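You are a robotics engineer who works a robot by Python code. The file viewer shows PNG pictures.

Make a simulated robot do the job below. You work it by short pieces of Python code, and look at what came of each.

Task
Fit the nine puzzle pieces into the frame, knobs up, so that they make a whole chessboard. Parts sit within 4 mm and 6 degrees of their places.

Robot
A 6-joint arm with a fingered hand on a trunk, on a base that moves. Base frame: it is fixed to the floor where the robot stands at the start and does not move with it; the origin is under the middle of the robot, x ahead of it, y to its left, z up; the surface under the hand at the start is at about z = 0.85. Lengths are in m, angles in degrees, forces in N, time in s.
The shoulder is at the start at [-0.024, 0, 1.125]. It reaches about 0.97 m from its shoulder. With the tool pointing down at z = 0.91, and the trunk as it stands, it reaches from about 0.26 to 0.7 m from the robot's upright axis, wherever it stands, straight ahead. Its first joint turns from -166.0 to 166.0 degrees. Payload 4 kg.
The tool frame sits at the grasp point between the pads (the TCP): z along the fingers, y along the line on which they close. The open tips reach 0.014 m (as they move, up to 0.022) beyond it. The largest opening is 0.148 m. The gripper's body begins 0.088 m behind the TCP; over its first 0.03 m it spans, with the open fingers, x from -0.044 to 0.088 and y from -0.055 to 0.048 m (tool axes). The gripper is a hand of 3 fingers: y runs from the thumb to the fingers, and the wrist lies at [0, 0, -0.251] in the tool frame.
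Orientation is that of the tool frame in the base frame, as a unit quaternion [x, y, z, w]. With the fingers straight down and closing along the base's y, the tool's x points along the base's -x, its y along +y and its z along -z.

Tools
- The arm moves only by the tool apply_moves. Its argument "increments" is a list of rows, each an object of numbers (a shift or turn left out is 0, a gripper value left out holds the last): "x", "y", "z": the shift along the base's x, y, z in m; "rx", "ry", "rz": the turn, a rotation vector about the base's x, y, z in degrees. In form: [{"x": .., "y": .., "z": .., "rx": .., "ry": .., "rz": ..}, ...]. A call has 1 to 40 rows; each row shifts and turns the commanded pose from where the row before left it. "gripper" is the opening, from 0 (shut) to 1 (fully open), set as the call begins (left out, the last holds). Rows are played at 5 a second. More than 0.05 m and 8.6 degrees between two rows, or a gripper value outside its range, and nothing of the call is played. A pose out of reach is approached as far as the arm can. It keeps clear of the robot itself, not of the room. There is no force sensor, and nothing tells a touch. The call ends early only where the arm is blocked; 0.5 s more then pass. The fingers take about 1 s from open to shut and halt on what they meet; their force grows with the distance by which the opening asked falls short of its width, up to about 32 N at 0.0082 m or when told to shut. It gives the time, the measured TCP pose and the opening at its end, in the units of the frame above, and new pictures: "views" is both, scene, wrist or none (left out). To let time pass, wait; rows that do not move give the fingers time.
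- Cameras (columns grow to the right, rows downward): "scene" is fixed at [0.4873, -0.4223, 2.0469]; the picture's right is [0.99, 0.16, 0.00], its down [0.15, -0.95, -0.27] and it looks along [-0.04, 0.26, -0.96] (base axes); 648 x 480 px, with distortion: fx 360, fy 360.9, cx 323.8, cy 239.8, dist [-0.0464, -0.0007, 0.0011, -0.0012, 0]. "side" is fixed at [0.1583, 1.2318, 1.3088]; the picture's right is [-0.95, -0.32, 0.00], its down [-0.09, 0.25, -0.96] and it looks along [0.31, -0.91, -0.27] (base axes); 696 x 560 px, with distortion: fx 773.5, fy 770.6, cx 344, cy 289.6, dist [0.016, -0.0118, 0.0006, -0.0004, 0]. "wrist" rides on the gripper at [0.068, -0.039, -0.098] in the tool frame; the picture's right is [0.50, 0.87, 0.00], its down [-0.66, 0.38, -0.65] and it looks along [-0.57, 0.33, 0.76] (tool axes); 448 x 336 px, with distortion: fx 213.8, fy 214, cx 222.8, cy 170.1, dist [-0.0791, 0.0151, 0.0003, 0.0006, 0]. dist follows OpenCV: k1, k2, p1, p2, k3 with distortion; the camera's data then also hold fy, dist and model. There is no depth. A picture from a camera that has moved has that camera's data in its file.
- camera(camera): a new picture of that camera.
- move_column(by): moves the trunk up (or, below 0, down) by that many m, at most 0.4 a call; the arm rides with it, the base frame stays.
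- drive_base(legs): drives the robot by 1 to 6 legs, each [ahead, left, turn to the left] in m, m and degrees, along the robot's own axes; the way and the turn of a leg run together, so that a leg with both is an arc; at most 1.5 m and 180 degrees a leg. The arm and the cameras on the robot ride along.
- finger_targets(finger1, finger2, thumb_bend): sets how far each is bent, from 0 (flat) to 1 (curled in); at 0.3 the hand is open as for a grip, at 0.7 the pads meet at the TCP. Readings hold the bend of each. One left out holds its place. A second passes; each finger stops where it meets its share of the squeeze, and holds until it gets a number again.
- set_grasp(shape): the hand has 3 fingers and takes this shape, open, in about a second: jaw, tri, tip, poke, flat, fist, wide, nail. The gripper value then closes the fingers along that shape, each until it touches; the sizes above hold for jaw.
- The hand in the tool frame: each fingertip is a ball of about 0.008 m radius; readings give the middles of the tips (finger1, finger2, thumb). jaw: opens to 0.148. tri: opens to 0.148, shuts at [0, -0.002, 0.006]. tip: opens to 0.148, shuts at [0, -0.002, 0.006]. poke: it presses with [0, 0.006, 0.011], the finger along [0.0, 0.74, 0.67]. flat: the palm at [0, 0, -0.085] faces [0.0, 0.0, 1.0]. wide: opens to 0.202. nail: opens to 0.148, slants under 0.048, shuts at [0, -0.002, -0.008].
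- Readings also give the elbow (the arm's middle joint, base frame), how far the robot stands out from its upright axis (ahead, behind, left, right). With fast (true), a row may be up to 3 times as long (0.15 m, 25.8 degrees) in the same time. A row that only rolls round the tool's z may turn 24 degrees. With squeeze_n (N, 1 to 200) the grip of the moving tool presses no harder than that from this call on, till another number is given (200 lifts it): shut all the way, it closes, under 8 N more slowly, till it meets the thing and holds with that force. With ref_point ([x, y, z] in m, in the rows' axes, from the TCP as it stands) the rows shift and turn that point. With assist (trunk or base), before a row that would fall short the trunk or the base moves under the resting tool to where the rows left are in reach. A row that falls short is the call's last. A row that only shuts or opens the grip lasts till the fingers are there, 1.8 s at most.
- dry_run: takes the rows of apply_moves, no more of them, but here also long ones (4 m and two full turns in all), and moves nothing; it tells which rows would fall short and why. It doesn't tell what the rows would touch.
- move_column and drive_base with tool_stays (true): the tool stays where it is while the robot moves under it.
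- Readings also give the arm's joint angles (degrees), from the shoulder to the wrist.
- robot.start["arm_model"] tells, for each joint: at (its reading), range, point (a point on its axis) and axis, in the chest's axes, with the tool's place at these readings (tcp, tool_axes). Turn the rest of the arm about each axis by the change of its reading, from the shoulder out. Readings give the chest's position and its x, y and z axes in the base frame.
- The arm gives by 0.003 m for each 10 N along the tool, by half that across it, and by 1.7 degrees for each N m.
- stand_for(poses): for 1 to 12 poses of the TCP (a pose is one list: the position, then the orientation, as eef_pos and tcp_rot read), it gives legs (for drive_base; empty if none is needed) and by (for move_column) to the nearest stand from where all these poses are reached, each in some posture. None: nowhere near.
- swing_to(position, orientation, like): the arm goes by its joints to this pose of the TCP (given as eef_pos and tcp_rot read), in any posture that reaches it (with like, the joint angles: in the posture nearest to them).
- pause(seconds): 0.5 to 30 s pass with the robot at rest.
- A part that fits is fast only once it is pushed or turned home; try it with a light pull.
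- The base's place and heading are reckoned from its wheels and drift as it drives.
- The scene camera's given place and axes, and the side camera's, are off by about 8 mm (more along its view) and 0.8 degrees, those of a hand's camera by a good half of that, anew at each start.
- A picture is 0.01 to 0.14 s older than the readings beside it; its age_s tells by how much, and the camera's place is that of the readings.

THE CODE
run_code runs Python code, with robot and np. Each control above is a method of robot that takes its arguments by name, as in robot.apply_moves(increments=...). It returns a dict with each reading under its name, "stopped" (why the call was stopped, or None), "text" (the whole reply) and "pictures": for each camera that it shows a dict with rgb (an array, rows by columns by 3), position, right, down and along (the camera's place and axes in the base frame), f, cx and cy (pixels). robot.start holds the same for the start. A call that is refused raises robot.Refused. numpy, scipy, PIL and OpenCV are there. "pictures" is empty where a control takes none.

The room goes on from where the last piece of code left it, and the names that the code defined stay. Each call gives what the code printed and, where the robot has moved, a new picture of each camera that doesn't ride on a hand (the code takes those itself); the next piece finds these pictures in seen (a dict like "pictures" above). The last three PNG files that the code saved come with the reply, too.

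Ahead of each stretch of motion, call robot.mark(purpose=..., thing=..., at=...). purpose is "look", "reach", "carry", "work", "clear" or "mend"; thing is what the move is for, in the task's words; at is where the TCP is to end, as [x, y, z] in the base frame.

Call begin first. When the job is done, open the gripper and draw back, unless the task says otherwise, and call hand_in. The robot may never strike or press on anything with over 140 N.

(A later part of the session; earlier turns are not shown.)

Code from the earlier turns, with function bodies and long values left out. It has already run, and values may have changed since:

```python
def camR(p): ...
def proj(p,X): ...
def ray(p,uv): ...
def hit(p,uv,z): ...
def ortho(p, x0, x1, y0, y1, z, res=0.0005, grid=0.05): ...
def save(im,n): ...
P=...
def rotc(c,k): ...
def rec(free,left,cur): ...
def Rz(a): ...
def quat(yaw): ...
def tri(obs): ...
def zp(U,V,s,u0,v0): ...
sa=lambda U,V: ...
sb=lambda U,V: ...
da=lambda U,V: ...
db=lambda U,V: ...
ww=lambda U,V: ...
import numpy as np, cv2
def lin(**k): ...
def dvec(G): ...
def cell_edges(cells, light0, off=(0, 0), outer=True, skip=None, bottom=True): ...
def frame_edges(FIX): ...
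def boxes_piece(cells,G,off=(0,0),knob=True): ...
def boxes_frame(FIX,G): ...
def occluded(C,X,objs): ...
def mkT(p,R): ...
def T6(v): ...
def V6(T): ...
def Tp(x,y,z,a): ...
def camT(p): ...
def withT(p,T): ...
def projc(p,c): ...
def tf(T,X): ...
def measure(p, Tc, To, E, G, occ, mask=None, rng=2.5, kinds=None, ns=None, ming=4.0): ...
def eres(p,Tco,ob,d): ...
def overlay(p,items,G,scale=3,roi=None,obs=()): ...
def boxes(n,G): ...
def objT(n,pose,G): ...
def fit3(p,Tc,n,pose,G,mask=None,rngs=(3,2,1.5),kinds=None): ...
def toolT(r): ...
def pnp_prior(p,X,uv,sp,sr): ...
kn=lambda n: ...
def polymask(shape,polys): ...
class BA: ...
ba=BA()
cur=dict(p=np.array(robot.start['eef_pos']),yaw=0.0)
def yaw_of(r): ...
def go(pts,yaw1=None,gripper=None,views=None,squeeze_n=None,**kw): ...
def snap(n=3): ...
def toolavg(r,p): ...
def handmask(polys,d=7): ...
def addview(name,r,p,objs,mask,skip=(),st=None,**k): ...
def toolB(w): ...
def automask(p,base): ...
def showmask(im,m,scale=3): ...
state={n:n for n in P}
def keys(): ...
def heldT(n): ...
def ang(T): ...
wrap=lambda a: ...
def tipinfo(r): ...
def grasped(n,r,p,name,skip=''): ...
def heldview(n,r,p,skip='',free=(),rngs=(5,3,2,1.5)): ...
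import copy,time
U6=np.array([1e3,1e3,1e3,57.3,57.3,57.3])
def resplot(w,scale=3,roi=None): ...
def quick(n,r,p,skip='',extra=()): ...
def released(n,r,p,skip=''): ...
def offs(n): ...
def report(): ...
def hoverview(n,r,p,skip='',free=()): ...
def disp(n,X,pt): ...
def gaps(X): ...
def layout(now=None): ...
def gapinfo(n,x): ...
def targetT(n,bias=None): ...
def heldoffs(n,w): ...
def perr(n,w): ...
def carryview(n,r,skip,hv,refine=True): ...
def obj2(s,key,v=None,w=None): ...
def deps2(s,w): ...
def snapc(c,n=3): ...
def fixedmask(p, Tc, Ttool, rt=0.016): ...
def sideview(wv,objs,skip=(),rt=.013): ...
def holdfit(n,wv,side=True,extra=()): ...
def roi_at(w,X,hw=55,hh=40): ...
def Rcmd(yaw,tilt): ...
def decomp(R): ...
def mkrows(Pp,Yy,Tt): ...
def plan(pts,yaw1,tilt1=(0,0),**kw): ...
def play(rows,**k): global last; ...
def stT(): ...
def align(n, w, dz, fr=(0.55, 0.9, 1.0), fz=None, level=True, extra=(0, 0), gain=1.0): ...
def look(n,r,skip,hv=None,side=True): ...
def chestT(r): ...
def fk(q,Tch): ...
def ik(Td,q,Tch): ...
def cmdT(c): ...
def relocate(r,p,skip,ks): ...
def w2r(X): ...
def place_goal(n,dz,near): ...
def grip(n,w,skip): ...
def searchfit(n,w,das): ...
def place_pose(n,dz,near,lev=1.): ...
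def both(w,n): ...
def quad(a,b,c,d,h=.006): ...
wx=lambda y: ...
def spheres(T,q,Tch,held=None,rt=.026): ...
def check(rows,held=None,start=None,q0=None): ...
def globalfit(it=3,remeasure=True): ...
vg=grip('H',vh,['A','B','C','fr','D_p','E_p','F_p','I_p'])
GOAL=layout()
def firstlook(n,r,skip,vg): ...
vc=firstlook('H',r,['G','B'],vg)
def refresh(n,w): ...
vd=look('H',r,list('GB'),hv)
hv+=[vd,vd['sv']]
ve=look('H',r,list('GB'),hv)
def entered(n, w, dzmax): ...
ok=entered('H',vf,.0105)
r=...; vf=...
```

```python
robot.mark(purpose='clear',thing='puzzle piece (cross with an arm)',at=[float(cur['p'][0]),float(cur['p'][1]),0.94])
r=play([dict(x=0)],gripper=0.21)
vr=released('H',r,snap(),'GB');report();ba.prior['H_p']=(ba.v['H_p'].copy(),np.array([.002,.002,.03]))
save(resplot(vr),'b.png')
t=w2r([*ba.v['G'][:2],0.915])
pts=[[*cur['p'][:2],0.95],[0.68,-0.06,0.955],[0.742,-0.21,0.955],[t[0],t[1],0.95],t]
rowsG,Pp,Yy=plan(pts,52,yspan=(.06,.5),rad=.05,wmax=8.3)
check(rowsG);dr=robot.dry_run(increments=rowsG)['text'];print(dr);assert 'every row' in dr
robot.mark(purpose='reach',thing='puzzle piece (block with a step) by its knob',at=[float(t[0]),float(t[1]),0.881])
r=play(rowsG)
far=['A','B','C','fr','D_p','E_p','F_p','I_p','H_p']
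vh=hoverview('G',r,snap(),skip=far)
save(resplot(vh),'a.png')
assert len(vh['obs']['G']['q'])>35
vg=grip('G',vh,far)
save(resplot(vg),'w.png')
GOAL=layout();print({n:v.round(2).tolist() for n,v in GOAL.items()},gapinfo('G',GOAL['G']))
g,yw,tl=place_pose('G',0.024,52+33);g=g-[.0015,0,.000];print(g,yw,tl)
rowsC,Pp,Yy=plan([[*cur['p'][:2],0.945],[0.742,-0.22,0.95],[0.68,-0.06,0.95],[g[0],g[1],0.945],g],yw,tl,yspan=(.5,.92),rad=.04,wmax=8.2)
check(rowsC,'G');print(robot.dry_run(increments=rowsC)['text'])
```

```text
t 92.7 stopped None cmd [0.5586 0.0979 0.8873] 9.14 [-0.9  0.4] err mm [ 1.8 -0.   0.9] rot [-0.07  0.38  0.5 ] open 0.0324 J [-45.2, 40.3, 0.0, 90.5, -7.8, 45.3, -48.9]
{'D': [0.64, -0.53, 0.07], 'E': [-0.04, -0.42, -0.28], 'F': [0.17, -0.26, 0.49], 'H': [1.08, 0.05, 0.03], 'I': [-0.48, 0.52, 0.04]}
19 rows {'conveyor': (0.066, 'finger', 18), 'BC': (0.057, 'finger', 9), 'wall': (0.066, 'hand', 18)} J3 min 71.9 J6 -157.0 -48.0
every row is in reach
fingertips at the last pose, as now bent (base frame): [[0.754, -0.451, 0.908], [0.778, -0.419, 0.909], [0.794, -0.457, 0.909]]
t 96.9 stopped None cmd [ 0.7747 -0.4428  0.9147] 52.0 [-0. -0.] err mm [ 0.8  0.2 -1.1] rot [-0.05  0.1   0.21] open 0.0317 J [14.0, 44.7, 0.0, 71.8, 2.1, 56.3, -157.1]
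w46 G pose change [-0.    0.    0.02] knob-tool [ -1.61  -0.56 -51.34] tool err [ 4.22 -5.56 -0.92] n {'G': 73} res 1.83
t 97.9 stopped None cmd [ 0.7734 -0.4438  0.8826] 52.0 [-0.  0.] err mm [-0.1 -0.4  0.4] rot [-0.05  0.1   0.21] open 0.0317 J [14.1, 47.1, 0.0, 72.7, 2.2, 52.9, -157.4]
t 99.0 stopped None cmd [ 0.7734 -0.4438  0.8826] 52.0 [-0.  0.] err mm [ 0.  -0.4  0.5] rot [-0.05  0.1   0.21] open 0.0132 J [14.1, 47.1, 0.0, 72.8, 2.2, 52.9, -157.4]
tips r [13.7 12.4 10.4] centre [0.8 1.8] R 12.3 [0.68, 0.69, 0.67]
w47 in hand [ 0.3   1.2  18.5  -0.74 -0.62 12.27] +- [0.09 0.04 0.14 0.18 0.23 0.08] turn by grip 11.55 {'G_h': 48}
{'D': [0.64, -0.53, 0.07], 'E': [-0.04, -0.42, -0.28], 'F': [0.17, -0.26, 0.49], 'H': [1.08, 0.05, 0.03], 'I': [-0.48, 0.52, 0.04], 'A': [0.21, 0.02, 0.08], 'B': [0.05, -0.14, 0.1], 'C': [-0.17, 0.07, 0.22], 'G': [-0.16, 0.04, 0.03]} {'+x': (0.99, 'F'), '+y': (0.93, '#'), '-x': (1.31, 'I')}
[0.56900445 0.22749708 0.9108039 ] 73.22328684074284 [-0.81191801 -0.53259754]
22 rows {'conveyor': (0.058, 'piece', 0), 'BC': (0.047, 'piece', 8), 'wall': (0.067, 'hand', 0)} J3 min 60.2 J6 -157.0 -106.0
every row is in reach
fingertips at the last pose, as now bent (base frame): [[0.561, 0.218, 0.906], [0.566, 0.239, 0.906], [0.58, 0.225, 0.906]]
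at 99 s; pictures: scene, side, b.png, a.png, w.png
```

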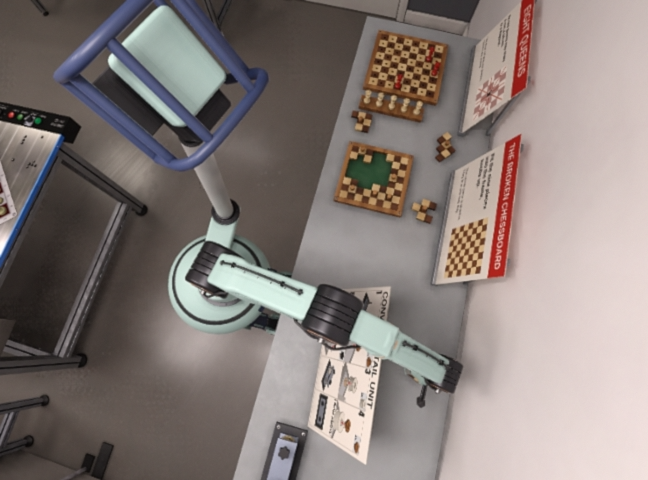

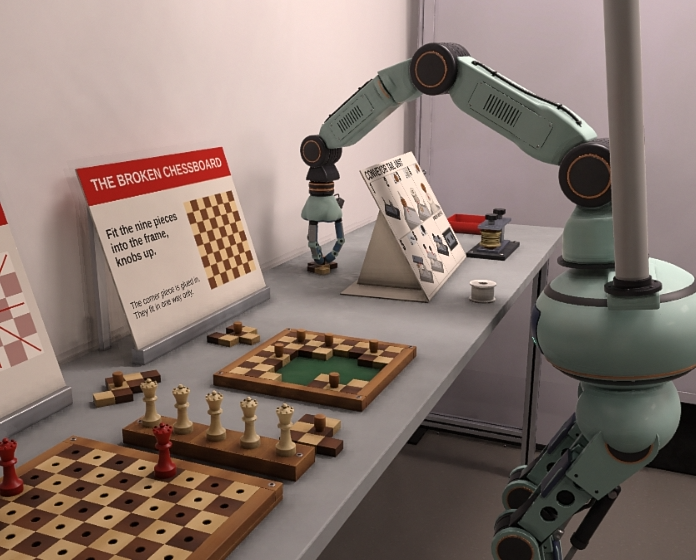

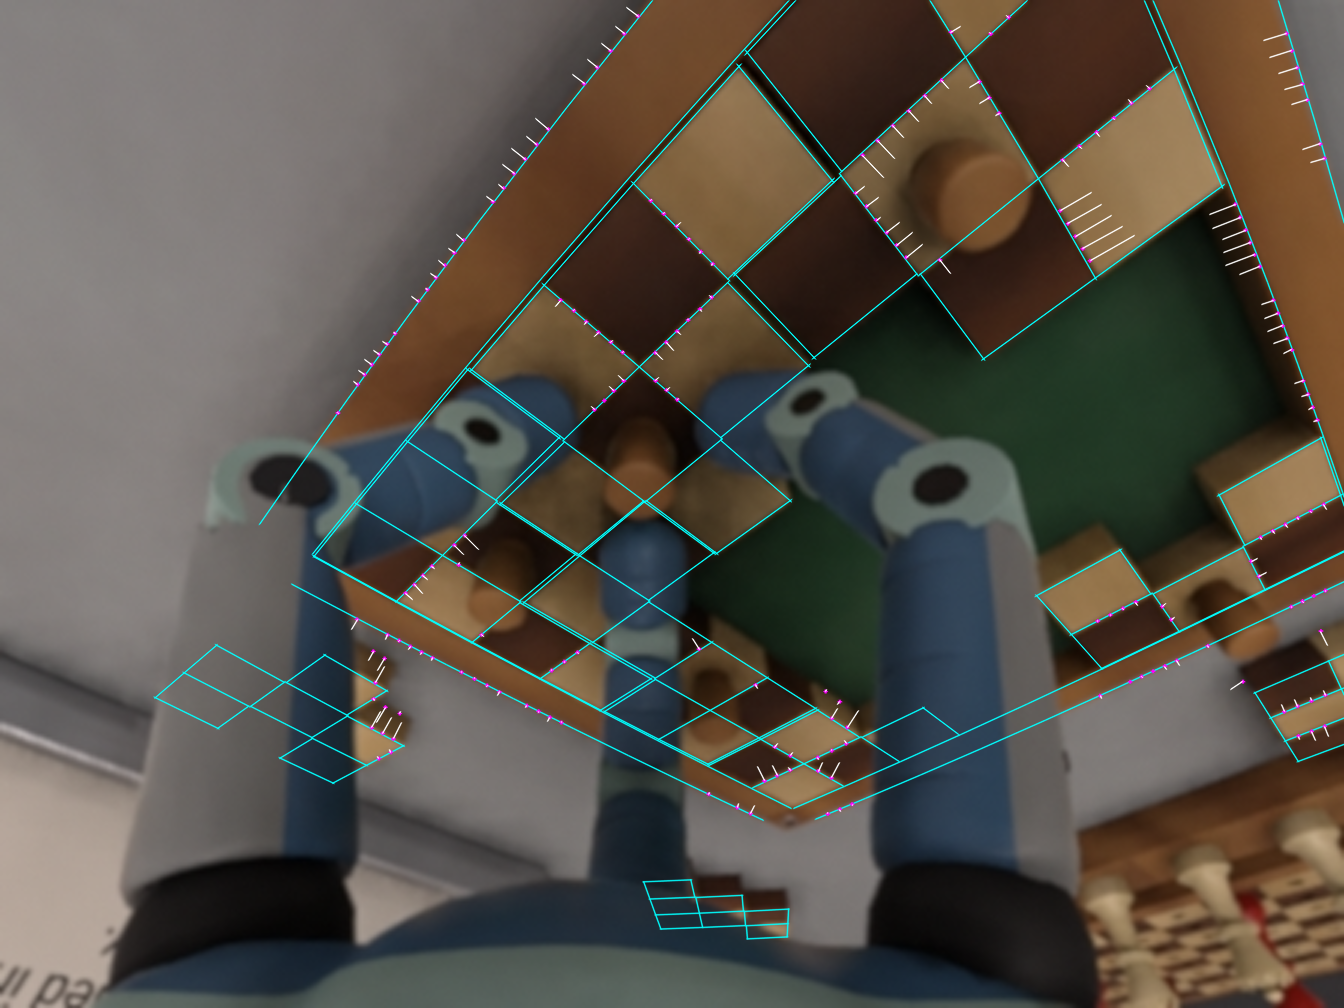

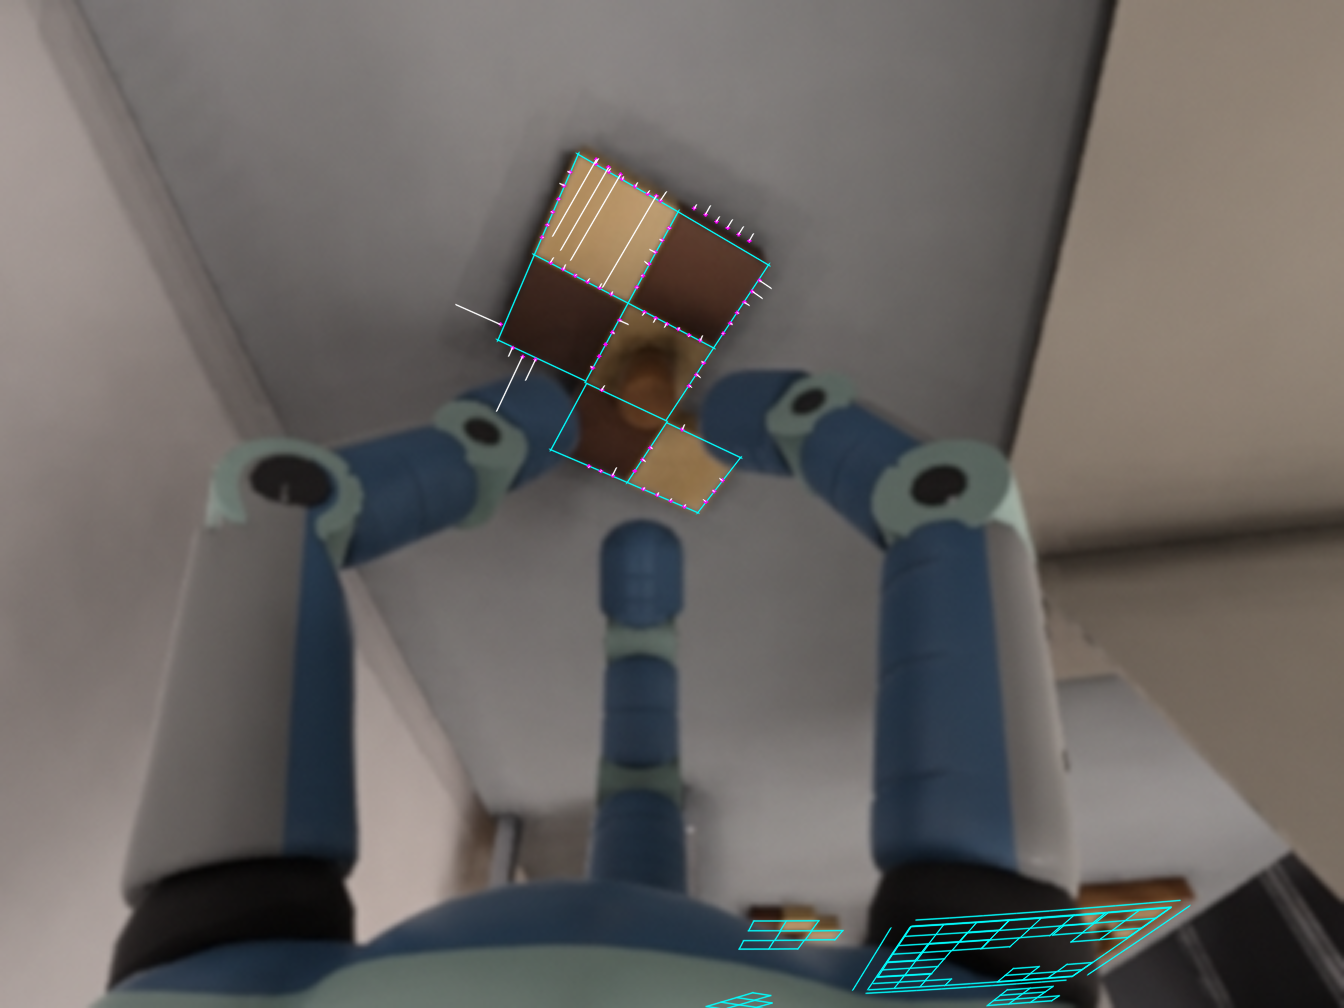

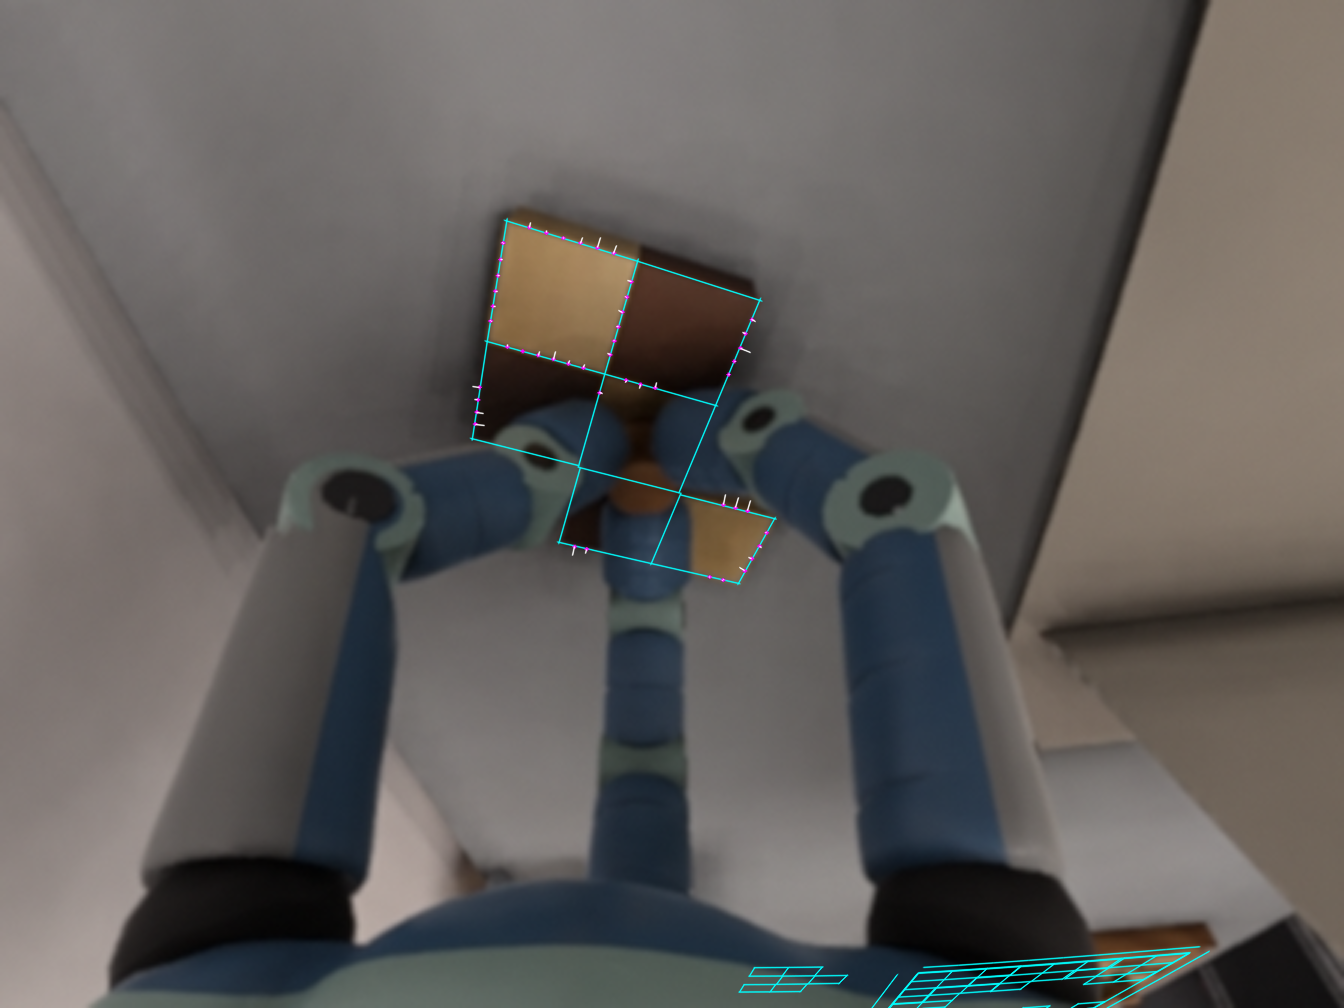

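```python
robot.mark(purpose='carry',thing='puzzle piece (block with a step) to its place in the frame',at=[float(g[0]),float(g[1]),float(g[2]-.024)])
r=play(rowsC+[dict(x=0)]);tipinfo(r)
vc=firstlook('G',r,['B'],vg);refresh('G',vc);both(vc,'G')
```

```text
t 103.8 stopped None cmd [0.569  0.2275 0.9108] 73.22 [-0.8 -0.5] err mm [ 2.7 -0.6 -0.4] rot [-0.43 -0.1   0.19] open 0.0131 J [-53.0, 54.2, 0.0, 58.6, -8.1, 63.4, -106.7]
tips r [12.3 12.6 11.4] centre [-0.2  0.7] R 12.1 [0.69, 0.69, 0.67]
w48 in hand [ 0.06  0.91 18.27 -0.96  0.25  9.74] at grip [ 0.3   1.2  18.5  -0.74 -0.62 12.27] {'fr': 91, 'A': 28, 'E_p': 9, 'F_p': 20, 'G_h': 47} view [-0.22  0.52  0.59 -0.01  0.05 -0.11] sd [0.04 0.05 0.04 0.03 0.02 0.01]
   grip picture residual 1.24 dropped
   with side [-0.03  0.91 18.43 -0.84  0.2   9.67] +- [0.08 0.05 0.12 0.18 0.21 0.09] {'fr': 54, 'E_p': 10, 'F_p': 3, 'G_h': 14, 'H_p': 8, 'I_p': 6}
G err mm [ 1.73  0.15 23.22] yaw -2.29 tilt [0.29 1.18] z range 22.4 24.1 gaps {'+x': (-2.1, '#'), '+y': (-0.88, 'W'), '-x': (3.55, 'I')}
{'D': [0.64, -0.52, 0.07], 'E': [-0.08, -0.34, -0.15], 'F': [0.28, -0.2, 0.34], 'H': [1.07, 0.06, 0.04], 'I': [-0.55, 0.59, -0.01]}
goal [-0.15  0.06  0.04] {'+x': (1.14, '#'), '+y': (0.92, '#'), '-x': (1.37, 'I')}
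G err mm [ 1.8   0.17 23.19] yaw -2.29 tilt [0.33 1.19] z range 22.3 24.1 gaps {'+x': (-2.16, '#'), '+y': (-0.9, 'W'), '-x': (3.69, 'I')}
at 104 s; pictures: scene, side, w.png, a.png
```

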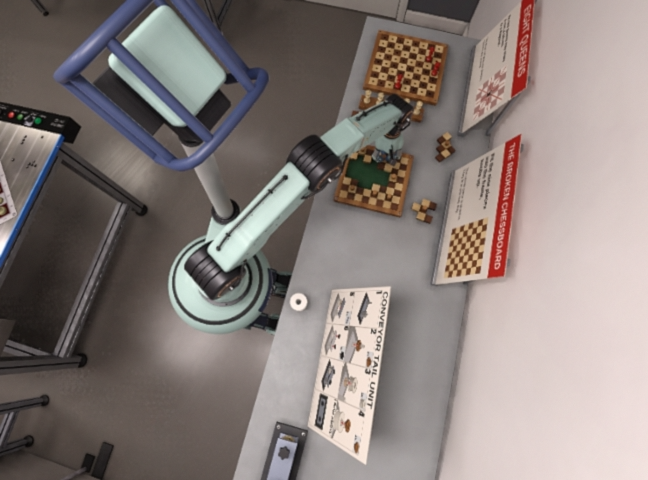

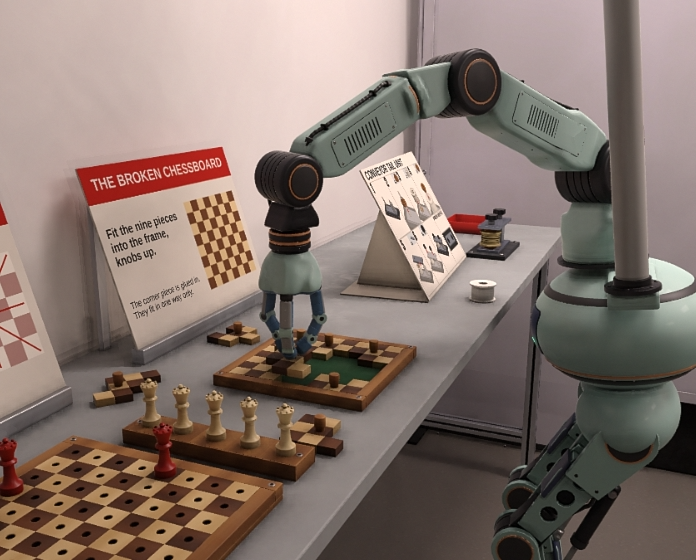

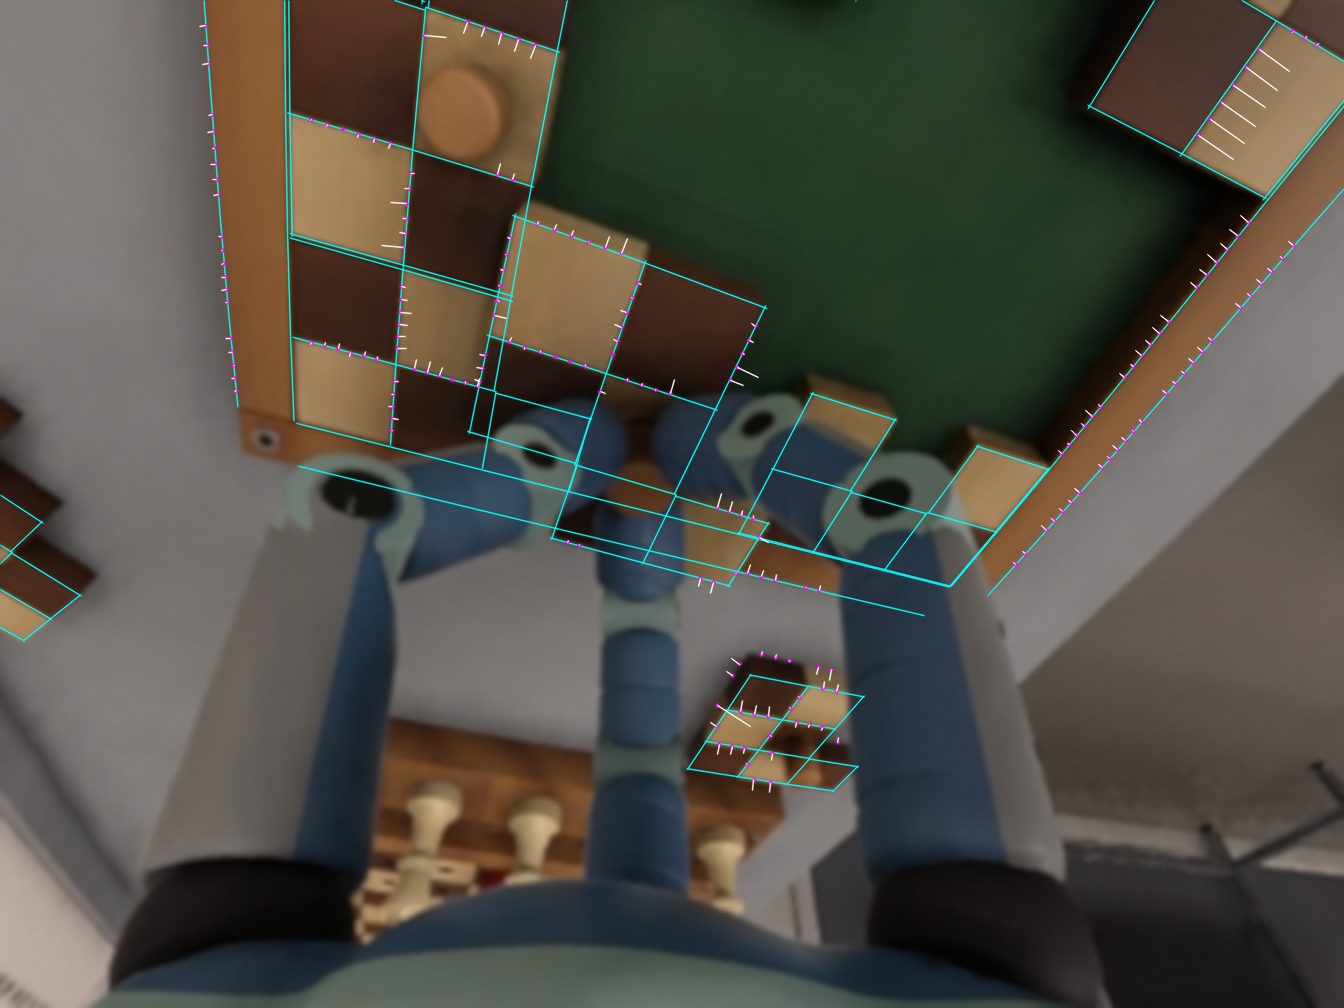

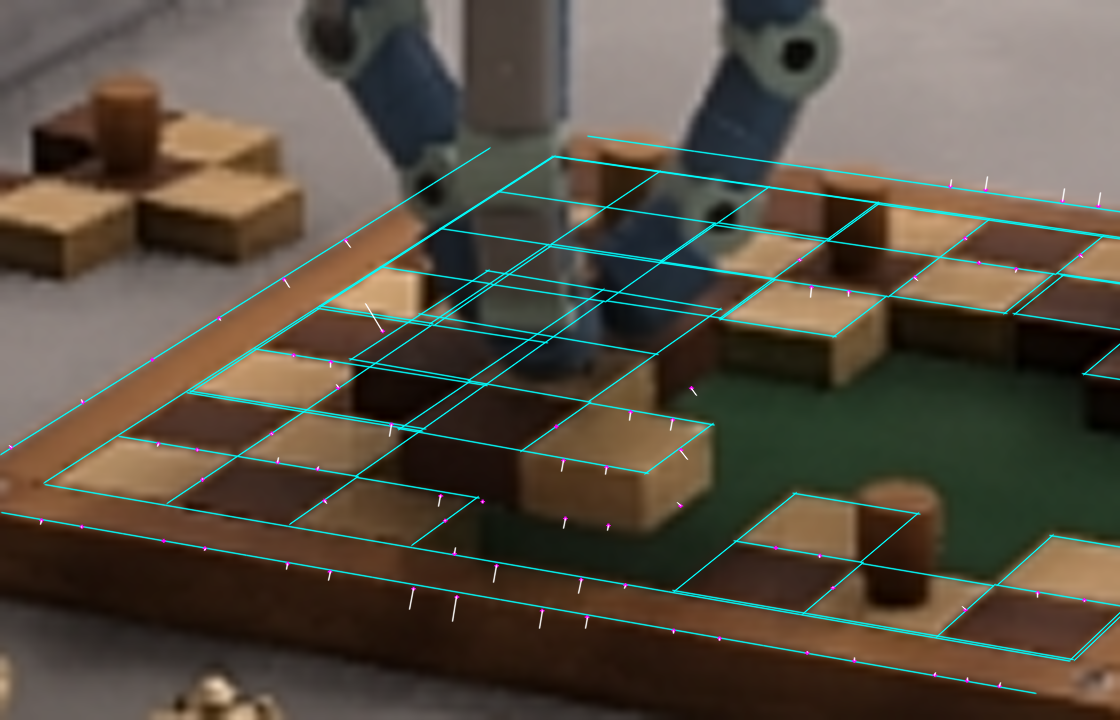

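```python
def mingap(n,w): return min(v[0] for v in gapinfo(n,heldoffs(n,w)).values())
def zr(n,w):
    Tt=targetT(n);Tn=ba.obj(state[n],w=w)
    cs=np.array([[(i+a)*.026,(j+b)*.026,-.0115] for i,j in P[n]['c'] for a in(-.48,.48) for b in(-.48,.48)]);z=(tf(Tn,cs)-tf(Tt,cs))[:,2];return z.min(),z.max()
def insert(n,w,hv,skip,extra=(0,0),need=.42,level=True,final=(0,0),first=True):
    if first:
        r=align(n,w,0.0145,fr=(.8,1,1),fz=(.3,.7,1),level=level,extra=extra,gain=.9)
        w=look(n,r,skip,hv);hv+=[w,w['sv']]
    for it in range(4):
        lo,hi=zr(n,w)
        if mingap(n,w)>=need and lo<.0135: break
        r=align(n,w,0.0124+(hi-lo)/2,fr=(.7,1),fz=(.5,1),level=False,extra=extra,gain=.8)
        w=look(n,r,skip,hv,side=False)
    if mingap(n,w)<need: print('NOT LINED UP');return w,False
    r=align(n,w,0.0078,fr=(1,1,1),fz=(.3,.65,1),level=False,extra=extra,gain=.5)
    w=look(n,r,skip,hv,side=False)
    if not entered(n,w,.0105): print('NOT IN');return w,False
    r=align(n,w,0.0004,fr=(.5,1,1),fz=(.4,.8,1),level=False,gain=.8,extra=final)
    w=look(n,r,skip,hv,side=False);return w,entered(n,w,.003)
hv=[vc,vc['sv']]
vf,ok=insert('G',vc,hv,['B'],extra=(0,-.8));print(ok)
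save(resplot(vf),'w.png')
```

```text
move mm [-1.74 -1.35 -8.69] turn [ 1.2  -0.3   2.29]
t 104.7 stopped None cmd [0.5673 0.2261 0.9021] 75.51 [ 0.4 -0.8] err mm [ 1.  -0.8  0.6] rot [-0.05 -0.19  0.11] open 0.0131 J [-52.8, 53.0, 0.0, 62.7, -7.7, 59.1, -109.0]
w49 in hand (this view) [ 0.01  0.84 18.31 -1.12  0.7   9.46] {'fr': 93, 'A': 30, 'E_p': 11, 'F_p': 19, 'G_h': 46, 'I_p': 1} tool err [ 7.15 -6.28 -0.01] sd [0.04 0.05 0.04 0.03 0.02 0.02]
   with side [-0.04  0.88 18.41 -0.94  0.37  9.56] +- [0.06 0.03 0.08 0.13 0.17 0.06] {'fr': 54, 'E_p': 10, 'F_p': 3, 'G_h': 11, 'H_p': 7, 'I_p': 6}
G err mm [-0.52 -1.61 15.13] yaw -0.29 tilt [ 0.04 -0.26] z range 14.9 15.3 gaps {'+x': (1.36, '#'), '+y': (2.42, 'W'), '-x': (1.08, 'I')}
  move mm [ 0.41  0.65 -2.52] turn [-0.   -0.    0.29]
t 105.5 stopped None cmd [0.5677 0.2268 0.8996] 75.79 [ 0.4 -0.8] err mm [ 0.6  0.5 -0.2] rot [-0.2  -0.01  0.24] open 0.0131 J [-52.9, 53.4, 0.0, 62.4, -7.7, 59.1, -109.4]
w50 in hand (this view) [-0.08  0.88 18.37 -1.    0.11  9.42] {'fr': 96, 'A': 30, 'E_p': 10, 'F_p': 17, 'G_h': 48, 'I_p': 1} tool err [ 6.24 -5.39 -0.31] sd [0.04 0.04 0.04 0.03 0.02 0.02]
   with side [-0.05  0.88 18.41 -0.98  0.35  9.51] +- [0.05 0.03 0.07 0.11 0.14 0.05] {'fr': 54, 'E_p': 10, 'F_p': 3, 'G_h': 11, 'H_p': 7, 'I_p': 6}
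G err mm [-1.03 -0.07 12.33] yaw 0.16 tilt [ 0.1  -0.26] z range 12.1 12.6 gaps {'+x': (2.12, '#'), '+y': (0.96, '#'), '-x': (0.24, 'I')}
  move mm [ 0.82 -0.58  0.32] turn [ 0.    0.   -0.16]
t 106.0 stopped None cmd [0.5685 0.2262 0.8999] 75.63 [ 0.4 -0.8] err mm [ 0.5  0.5 -0. ] rot [-0.04 -0.03  0.4 ] open 0.0131 J [-52.9, 53.3, 0.0, 62.4, -7.7, 59.1, -109.4]
w51 in hand (this view) [-0.08  0.88 18.37 -1.07  0.23  9.43] {'fr': 95, 'A': 30, 'E_p': 10, 'F_p': 18, 'G_h': 48, 'I_p': 1} tool err [ 5.46 -5.1  -0.74] sd [0.04 0.04 0.04 0.03 0.02 0.02]
   with side [-0.06  0.89 18.4  -1.    0.36  9.51] +- [0.05 0.03 0.07 0.11 0.14 0.05] {'fr': 54, 'E_p': 10, 'F_p': 3, 'G_h': 11, 'H_p': 7, 'I_p': 6}
G err mm [-0.99 -0.35 12.21] yaw 0.15 tilt [ 0.1  -0.27] z range 12.0 12.5 gaps {'+x': (2.06, '#'), '+y': (1.24, '#'), '-x': (0.31, 'I')}
  move mm [ 0.79 -0.36  0.45] turn [-0.    0.   -0.15]
t 106.6 stopped None cmd [0.5693 0.2259 0.9004] 75.48 [ 0.4 -0.8] err mm [1.6 0.  2.1] rot [-0.04 -0.03  0.55] open 0.0131 J [-52.7, 53.3, 0.0, 62.2, -7.6, 59.3, -109.6]
w52 in hand (this view) [-0.05  0.85 18.28 -1.03  0.2   9.39] {'fr': 93, 'A': 30, 'E_p': 10, 'F_p': 18, 'G_h': 47, 'I_p': 1} tool err [ 6.08 -4.87 -0.29] sd [0.04 0.04 0.04 0.03 0.02 0.02]
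   with side [-0.05  0.88 18.39 -0.99  0.39  9.51] +- [0.05 0.03 0.07 0.11 0.15 0.05] {'fr': 54, 'E_p': 10, 'F_p': 3, 'G_h': 11, 'H_p': 7, 'I_p': 6}
G err mm [ 0.43 -0.49 13.13] yaw 0.14 tilt [ 0.1  -0.25] z range 12.9 13.4 gaps {'+x': (0.64, '#'), '+y': (1.28, '#'), '-x': (1.75, 'I')}
  move mm [-0.21 -0.16 -5.33] turn [ 0.   -0.   -0.14]
t 107.5 stopped None cmd [0.5691 0.2257 0.895 ] 75.34 [ 0.4 -0.8] err mm [ 2.2 -1.2 -0.6] rot [-0.12 -0.1   0.28] open 0.0131 J [-52.6, 53.7, 0.0, 62.5, -7.6, 58.6, -109.2]
w53 in hand (this view) [ 0.05  0.91 18.05 -1.3   0.49  9.76] {'fr': 94, 'A': 29, 'E_p': 11, 'F_p': 20, 'G_h': 48, 'I_p': 2} tool err [ 6.71 -6.27 -0.2 ] sd [0.03 0.04 0.03 0.03 0.02 0.02]
   with side [-0.03  0.9  18.33 -1.06  0.41  9.63] +- [0.05 0.02 0.07 0.11 0.14 0.05] {'fr': 54, 'E_p': 10, 'F_p': 3, 'G_h': 11, 'H_p': 7, 'I_p': 6}
G err mm [ 0.8  -2.06  7.95] yaw -0.24 tilt [ 0.21 -0.22] z range 7.7 8.2 gaps {'+x': (0.05, '#'), '+y': (2.8, 'W'), '-x': (2.41, 'I')}
   shift in hand [ 0.08  0.   -0.29 -0.27  0.13  0.13]
G err mm [ 0.73 -2.15  8.23] yaw -0.11 tilt [ 0.5  -0.17] z range 7.8 8.7 gaps {'+x': (0.2, '#'), '+y': (2.98, 'W'), '-x': (2.32, 'I')}
  move mm [-0.64  1.65 -7.55] turn [-0.   -0.    0.24]
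t 108.4 stopped None cmd [0.5684 0.2273 0.8875] 75.58 [ 0.4 -0.8] err mm [ 2.4 -0.5 -0.2] rot [ 0.04 -0.12  0.04] open 0.0132 J [-52.6, 54.4, 0.0, 62.2, -7.7, 58.1, -109.0]
w54 in hand (this view) [-0.    1.01 18.41 -1.27  0.59  9.78] {'fr': 93, 'A': 29, 'E_p': 5, 'F_p': 19, 'G_h': 29, 'I_p': 2} tool err [ 7.02 -6.78 -0.21] sd [0.04 0.04 0.03 0.02 0.02 0.02]
   with side [-0.02  0.89 18.39 -0.96  0.46  9.58] +- [0.05 0.03 0.08 0.12 0.16 0.06] {'fr': 54, 'E_p': 10, 'F_p': 3, 'G_h': 11, 'H_p': 7, 'I_p': 6}
G err mm [ 0.49 -0.94  0.33] yaw -0.21 tilt [ 0.1  -0.17] z range 0.2 0.5 gaps {'+x': (0.47, '#'), '+y': (1.73, 'W'), '-x': (2.01, 'I')}
   shift in hand [ 0.04  0.12  0.01 -0.42  0.28  0.25]
G err mm [ 0.3  -0.97  0.32] yaw 0.05 tilt [ 0.58 -0.  ] z range -0.1 0.7 gaps {'+x': (0.75, '#'), '+y': (1.83, '#'), '-x': (1.72, 'I')}
True
at 108 s; pictures: scene, side, w.png
```

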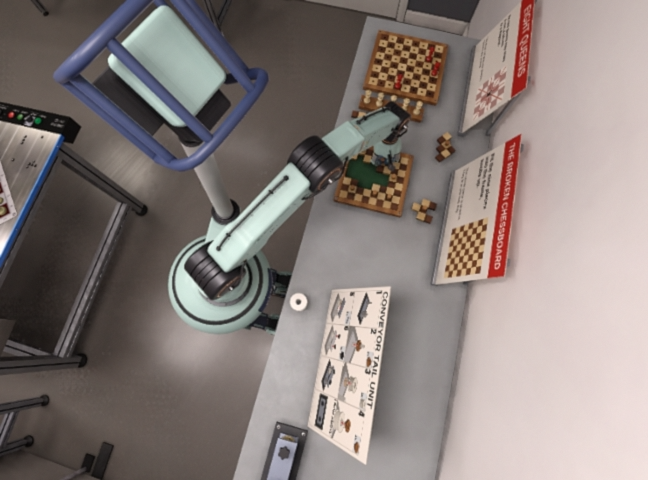

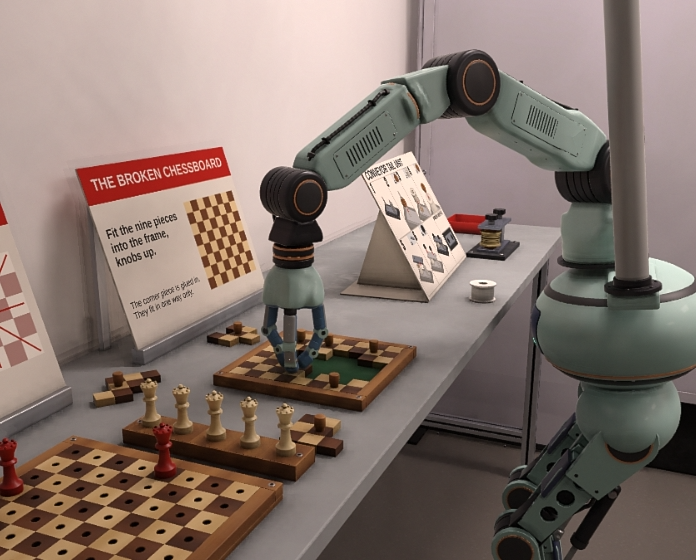

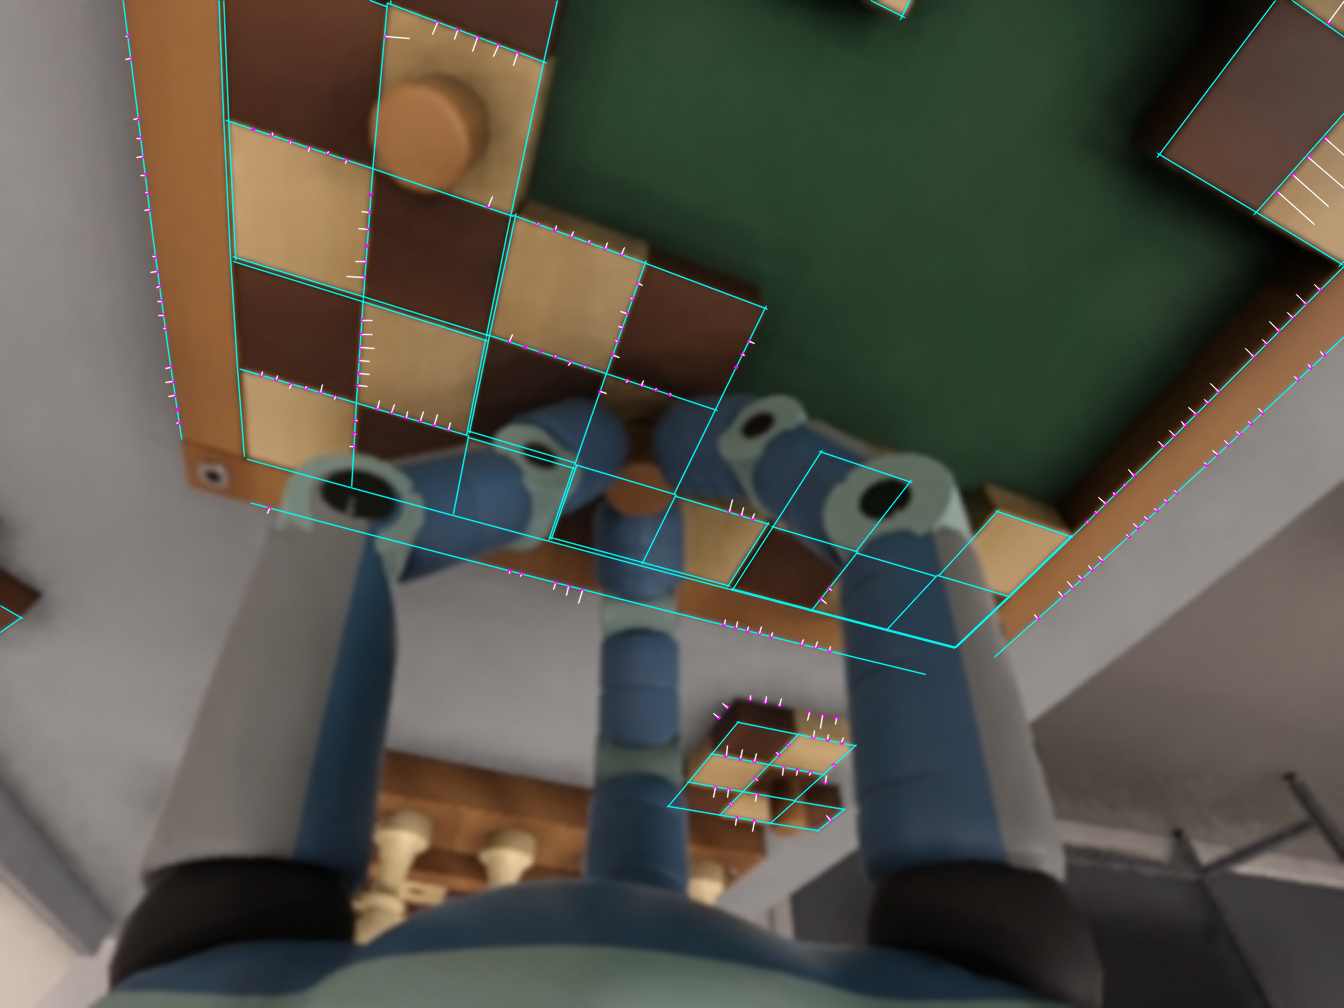

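```python
r=align('G',vf,0.0003,fr=(.6,1),fz=(.5,1),level=False,extra=(.5,.7))
vf=look('G',r,['B'],hv,side=False)
save(resplot(vf),'w.png')
```

```text
move mm [ 0.01  1.64 -0.03] turn [ 0.   -0.    0.21]
t 109.0 stopped None cmd [0.5684 0.229  0.8875] 75.79 [ 0.4 -0.8] err mm [ 2.9 -0.5  0.2] rot [-0.2  -0.01  0.24] open 0.0131 J [-52.7, 54.7, 0.0, 61.8, -7.7, 58.4, -109.4]
w55 in hand (this view) [-0.12  1.03 18.75 -1.22  0.47  9.68] {'fr': 93, 'A': 30, 'E_p': 4, 'F_p': 18, 'G_h': 29, 'I_p': 2} tool err [ 6.93 -7.28 -0.36] sd [0.04 0.04 0.03 0.02 0.02 0.02]
   with side [-0.01  0.89 18.41 -0.98  0.44  9.57] +- [0.05 0.03 0.08 0.12 0.16 0.06] {'fr': 54, 'E_p': 10, 'F_p': 3, 'G_h': 11, 'H_p': 7, 'I_p': 6}
G err mm [0.4  0.17 0.13] yaw 0.3 tilt [ 0.13 -0.14] z range -0.0 0.3 gaps {'+x': (0.69, '#'), '+y': (0.51, '#'), '-x': (1.55, 'I')}
at 109 s; pictures: scene, side, w.png
```

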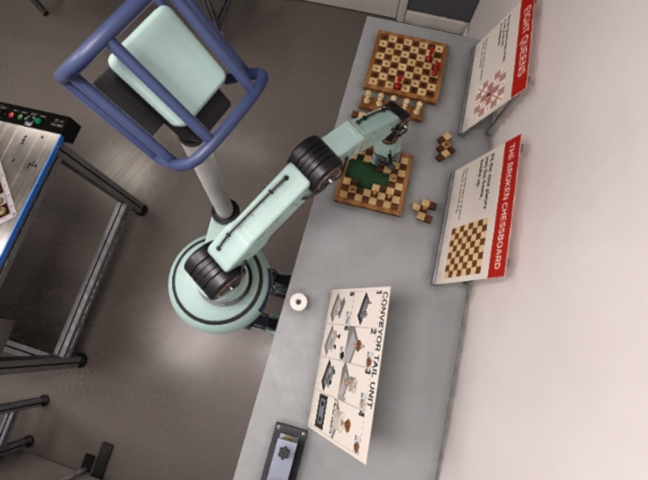

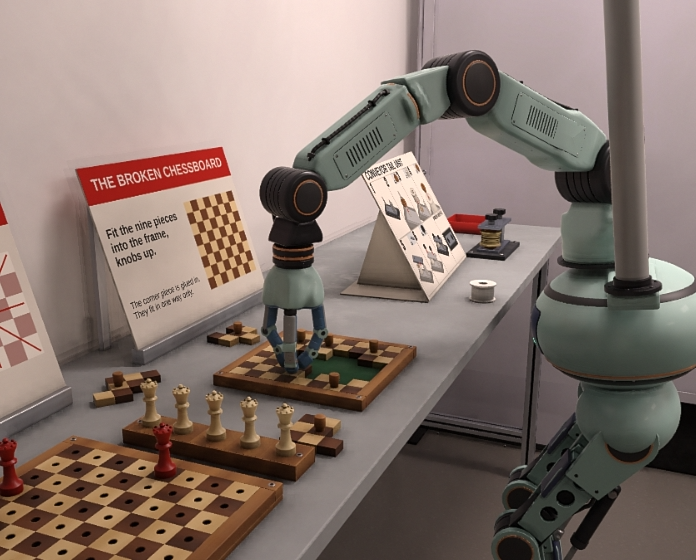

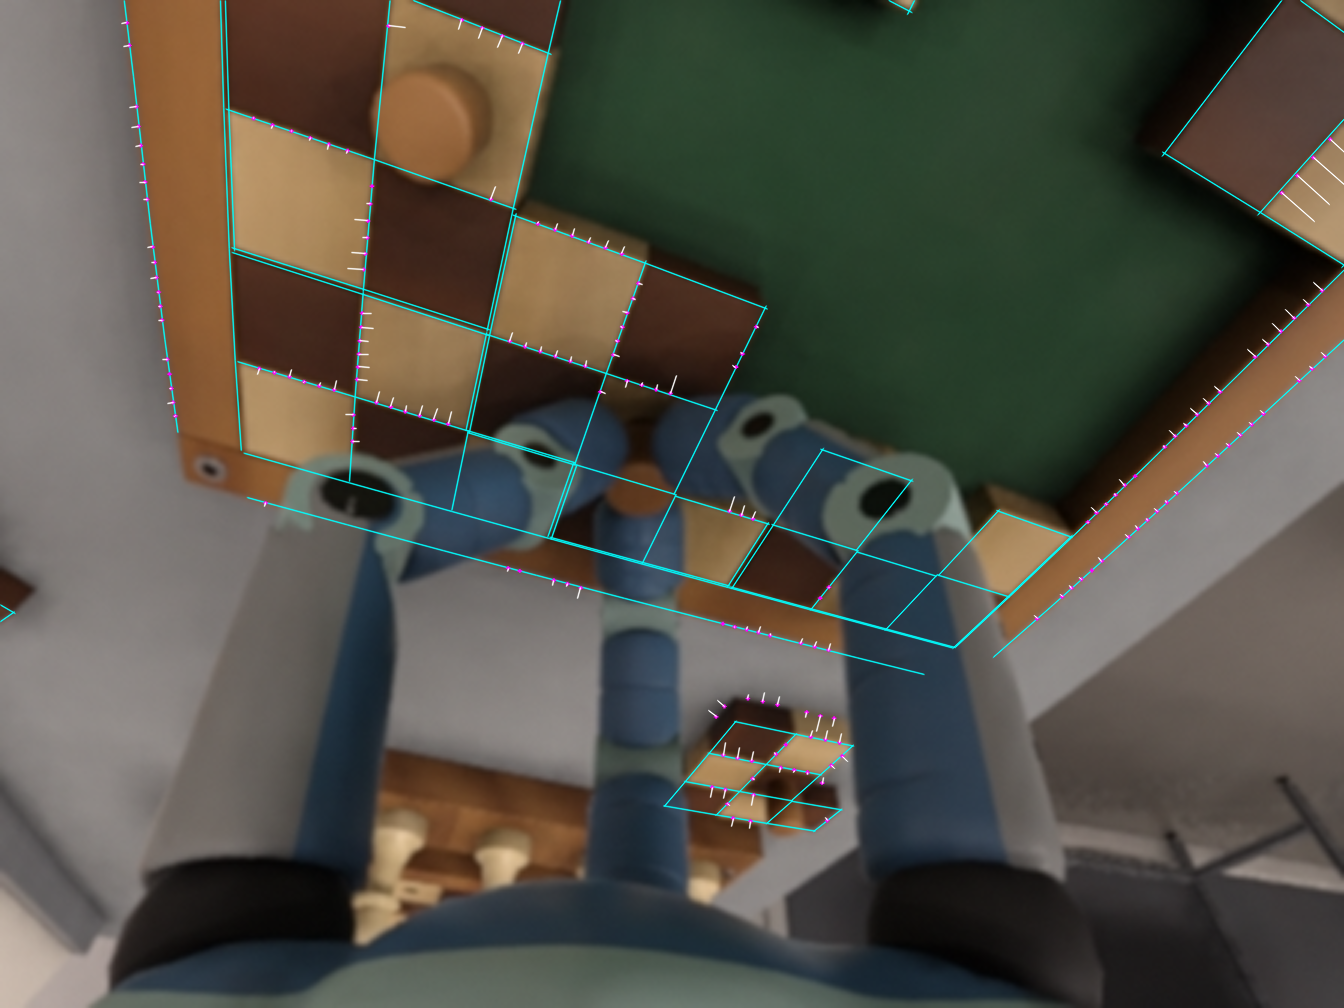

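```python
robot.mark(purpose='clear',thing='puzzle piece (block with a step)',at=[0.57,0.22,0.98])
r=play([dict(x=0)],gripper=0.21)
vr=released('G',r,snap(),'B');report();ba.prior['G_p']=(ba.v['G_p'].copy(),np.array([.002,.002,.03]))
r=go([[*cur['p'][:2],0.93],[0.568,0.222,0.98]],45,yspan=(.3,1),rad=.03)
vq=hoverview('G',r,snap(),skip=[]);report()
save(resplot(vq),'a.png')
errprev=np.array(r['eef_pos'])-cur['p']
robot.mark(purpose='reach',thing='stand for the last three puzzle pieces',at=[0.568,0.222,0.98])
r=robot.drive_base(legs=[[-0.008,0.445,0]],tool_stays=True);print(r['text'])
```

```text
t 110.0 stopped None cmd [0.5684 0.229  0.8875] 75.79 [ 0.4 -0.8] err mm [ 2.2  0.5 -0.2] rot [-0.04 -0.03  0.24] open 0.0328 J [-52.8, 54.7, 0.0, 61.7, -7.7, 58.4, -109.4]
{'D': [0.64, -0.52, 0.07], 'E': [-0.08, -0.34, -0.15], 'F': [0.28, -0.2, 0.34], 'G': [0.31, 0.56, 0.07], 'H': [1.07, 0.06, 0.04], 'I': [-0.55, 0.59, -0.01]}
t 111.9 stopped None cmd [0.568 0.222 0.98 ] 45.0 [-0.  0.] err mm [ 1.9 -0.6  0.7] rot [-0.36 -0.03  0.43] open 0.0321 J [-53.0, 47.7, 0.0, 59.4, -6.8, 68.7, -79.9]
w57 G pose change [ 0.    0.02 -0.05] knob-tool [  -0.03    8.87 -112.33] tool err [ 6.92 -8.49  0.88] n {'fr': 74, 'A': 1, 'B': 3, 'C': 15, 'D_p': 5, 'F_p': 21, 'G_p': 20, 'I_p': 14} res 0.61
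{'D': [0.64, -0.52, 0.07], 'E': [-0.08, -0.34, -0.15], 'F': [0.28, -0.2, 0.34], 'G': [0.31, 0.59, 0.02], 'H': [1.07, 0.06, 0.04], 'I': [-0.55, 0.59, -0.01]}
time: 121.2
eef_pos: [0.5702, 0.2133, 0.98]
tcp_rot: [-0.388, 0.922, -0.003, -0.001]
opening: 0.0321
shape: jaw
bend: [0.62, 0.62, 0.61]
fingertips: [[0.0217, 0.011, 0.0063], [-0.0205, 0.0119, 0.0066], [0.0001, -0.0241, 0.0061]]
joint angles: [-10.0, 12.2, 0.0, 119.0, -2.5, 41.4, -123.4]
elbow: [0.3155, 0.1658, 1.4653]
trunk travel left (down, up): [-0.275, 0.042]
robot x, y, heading: [0.1819, 0.1423, 0.3]
stands out: [0.443, 0.278, 0.355, 0.26]
chest position: [0.1287, 0.1435, 1.1293]
chest axes: [[0.9912, 0.005, -0.1323], [-0.0051, 1.0, 0.0001], [0.1323, 0.0006, 0.9912]]
at 121 s; pictures: scene, side, a.png
```

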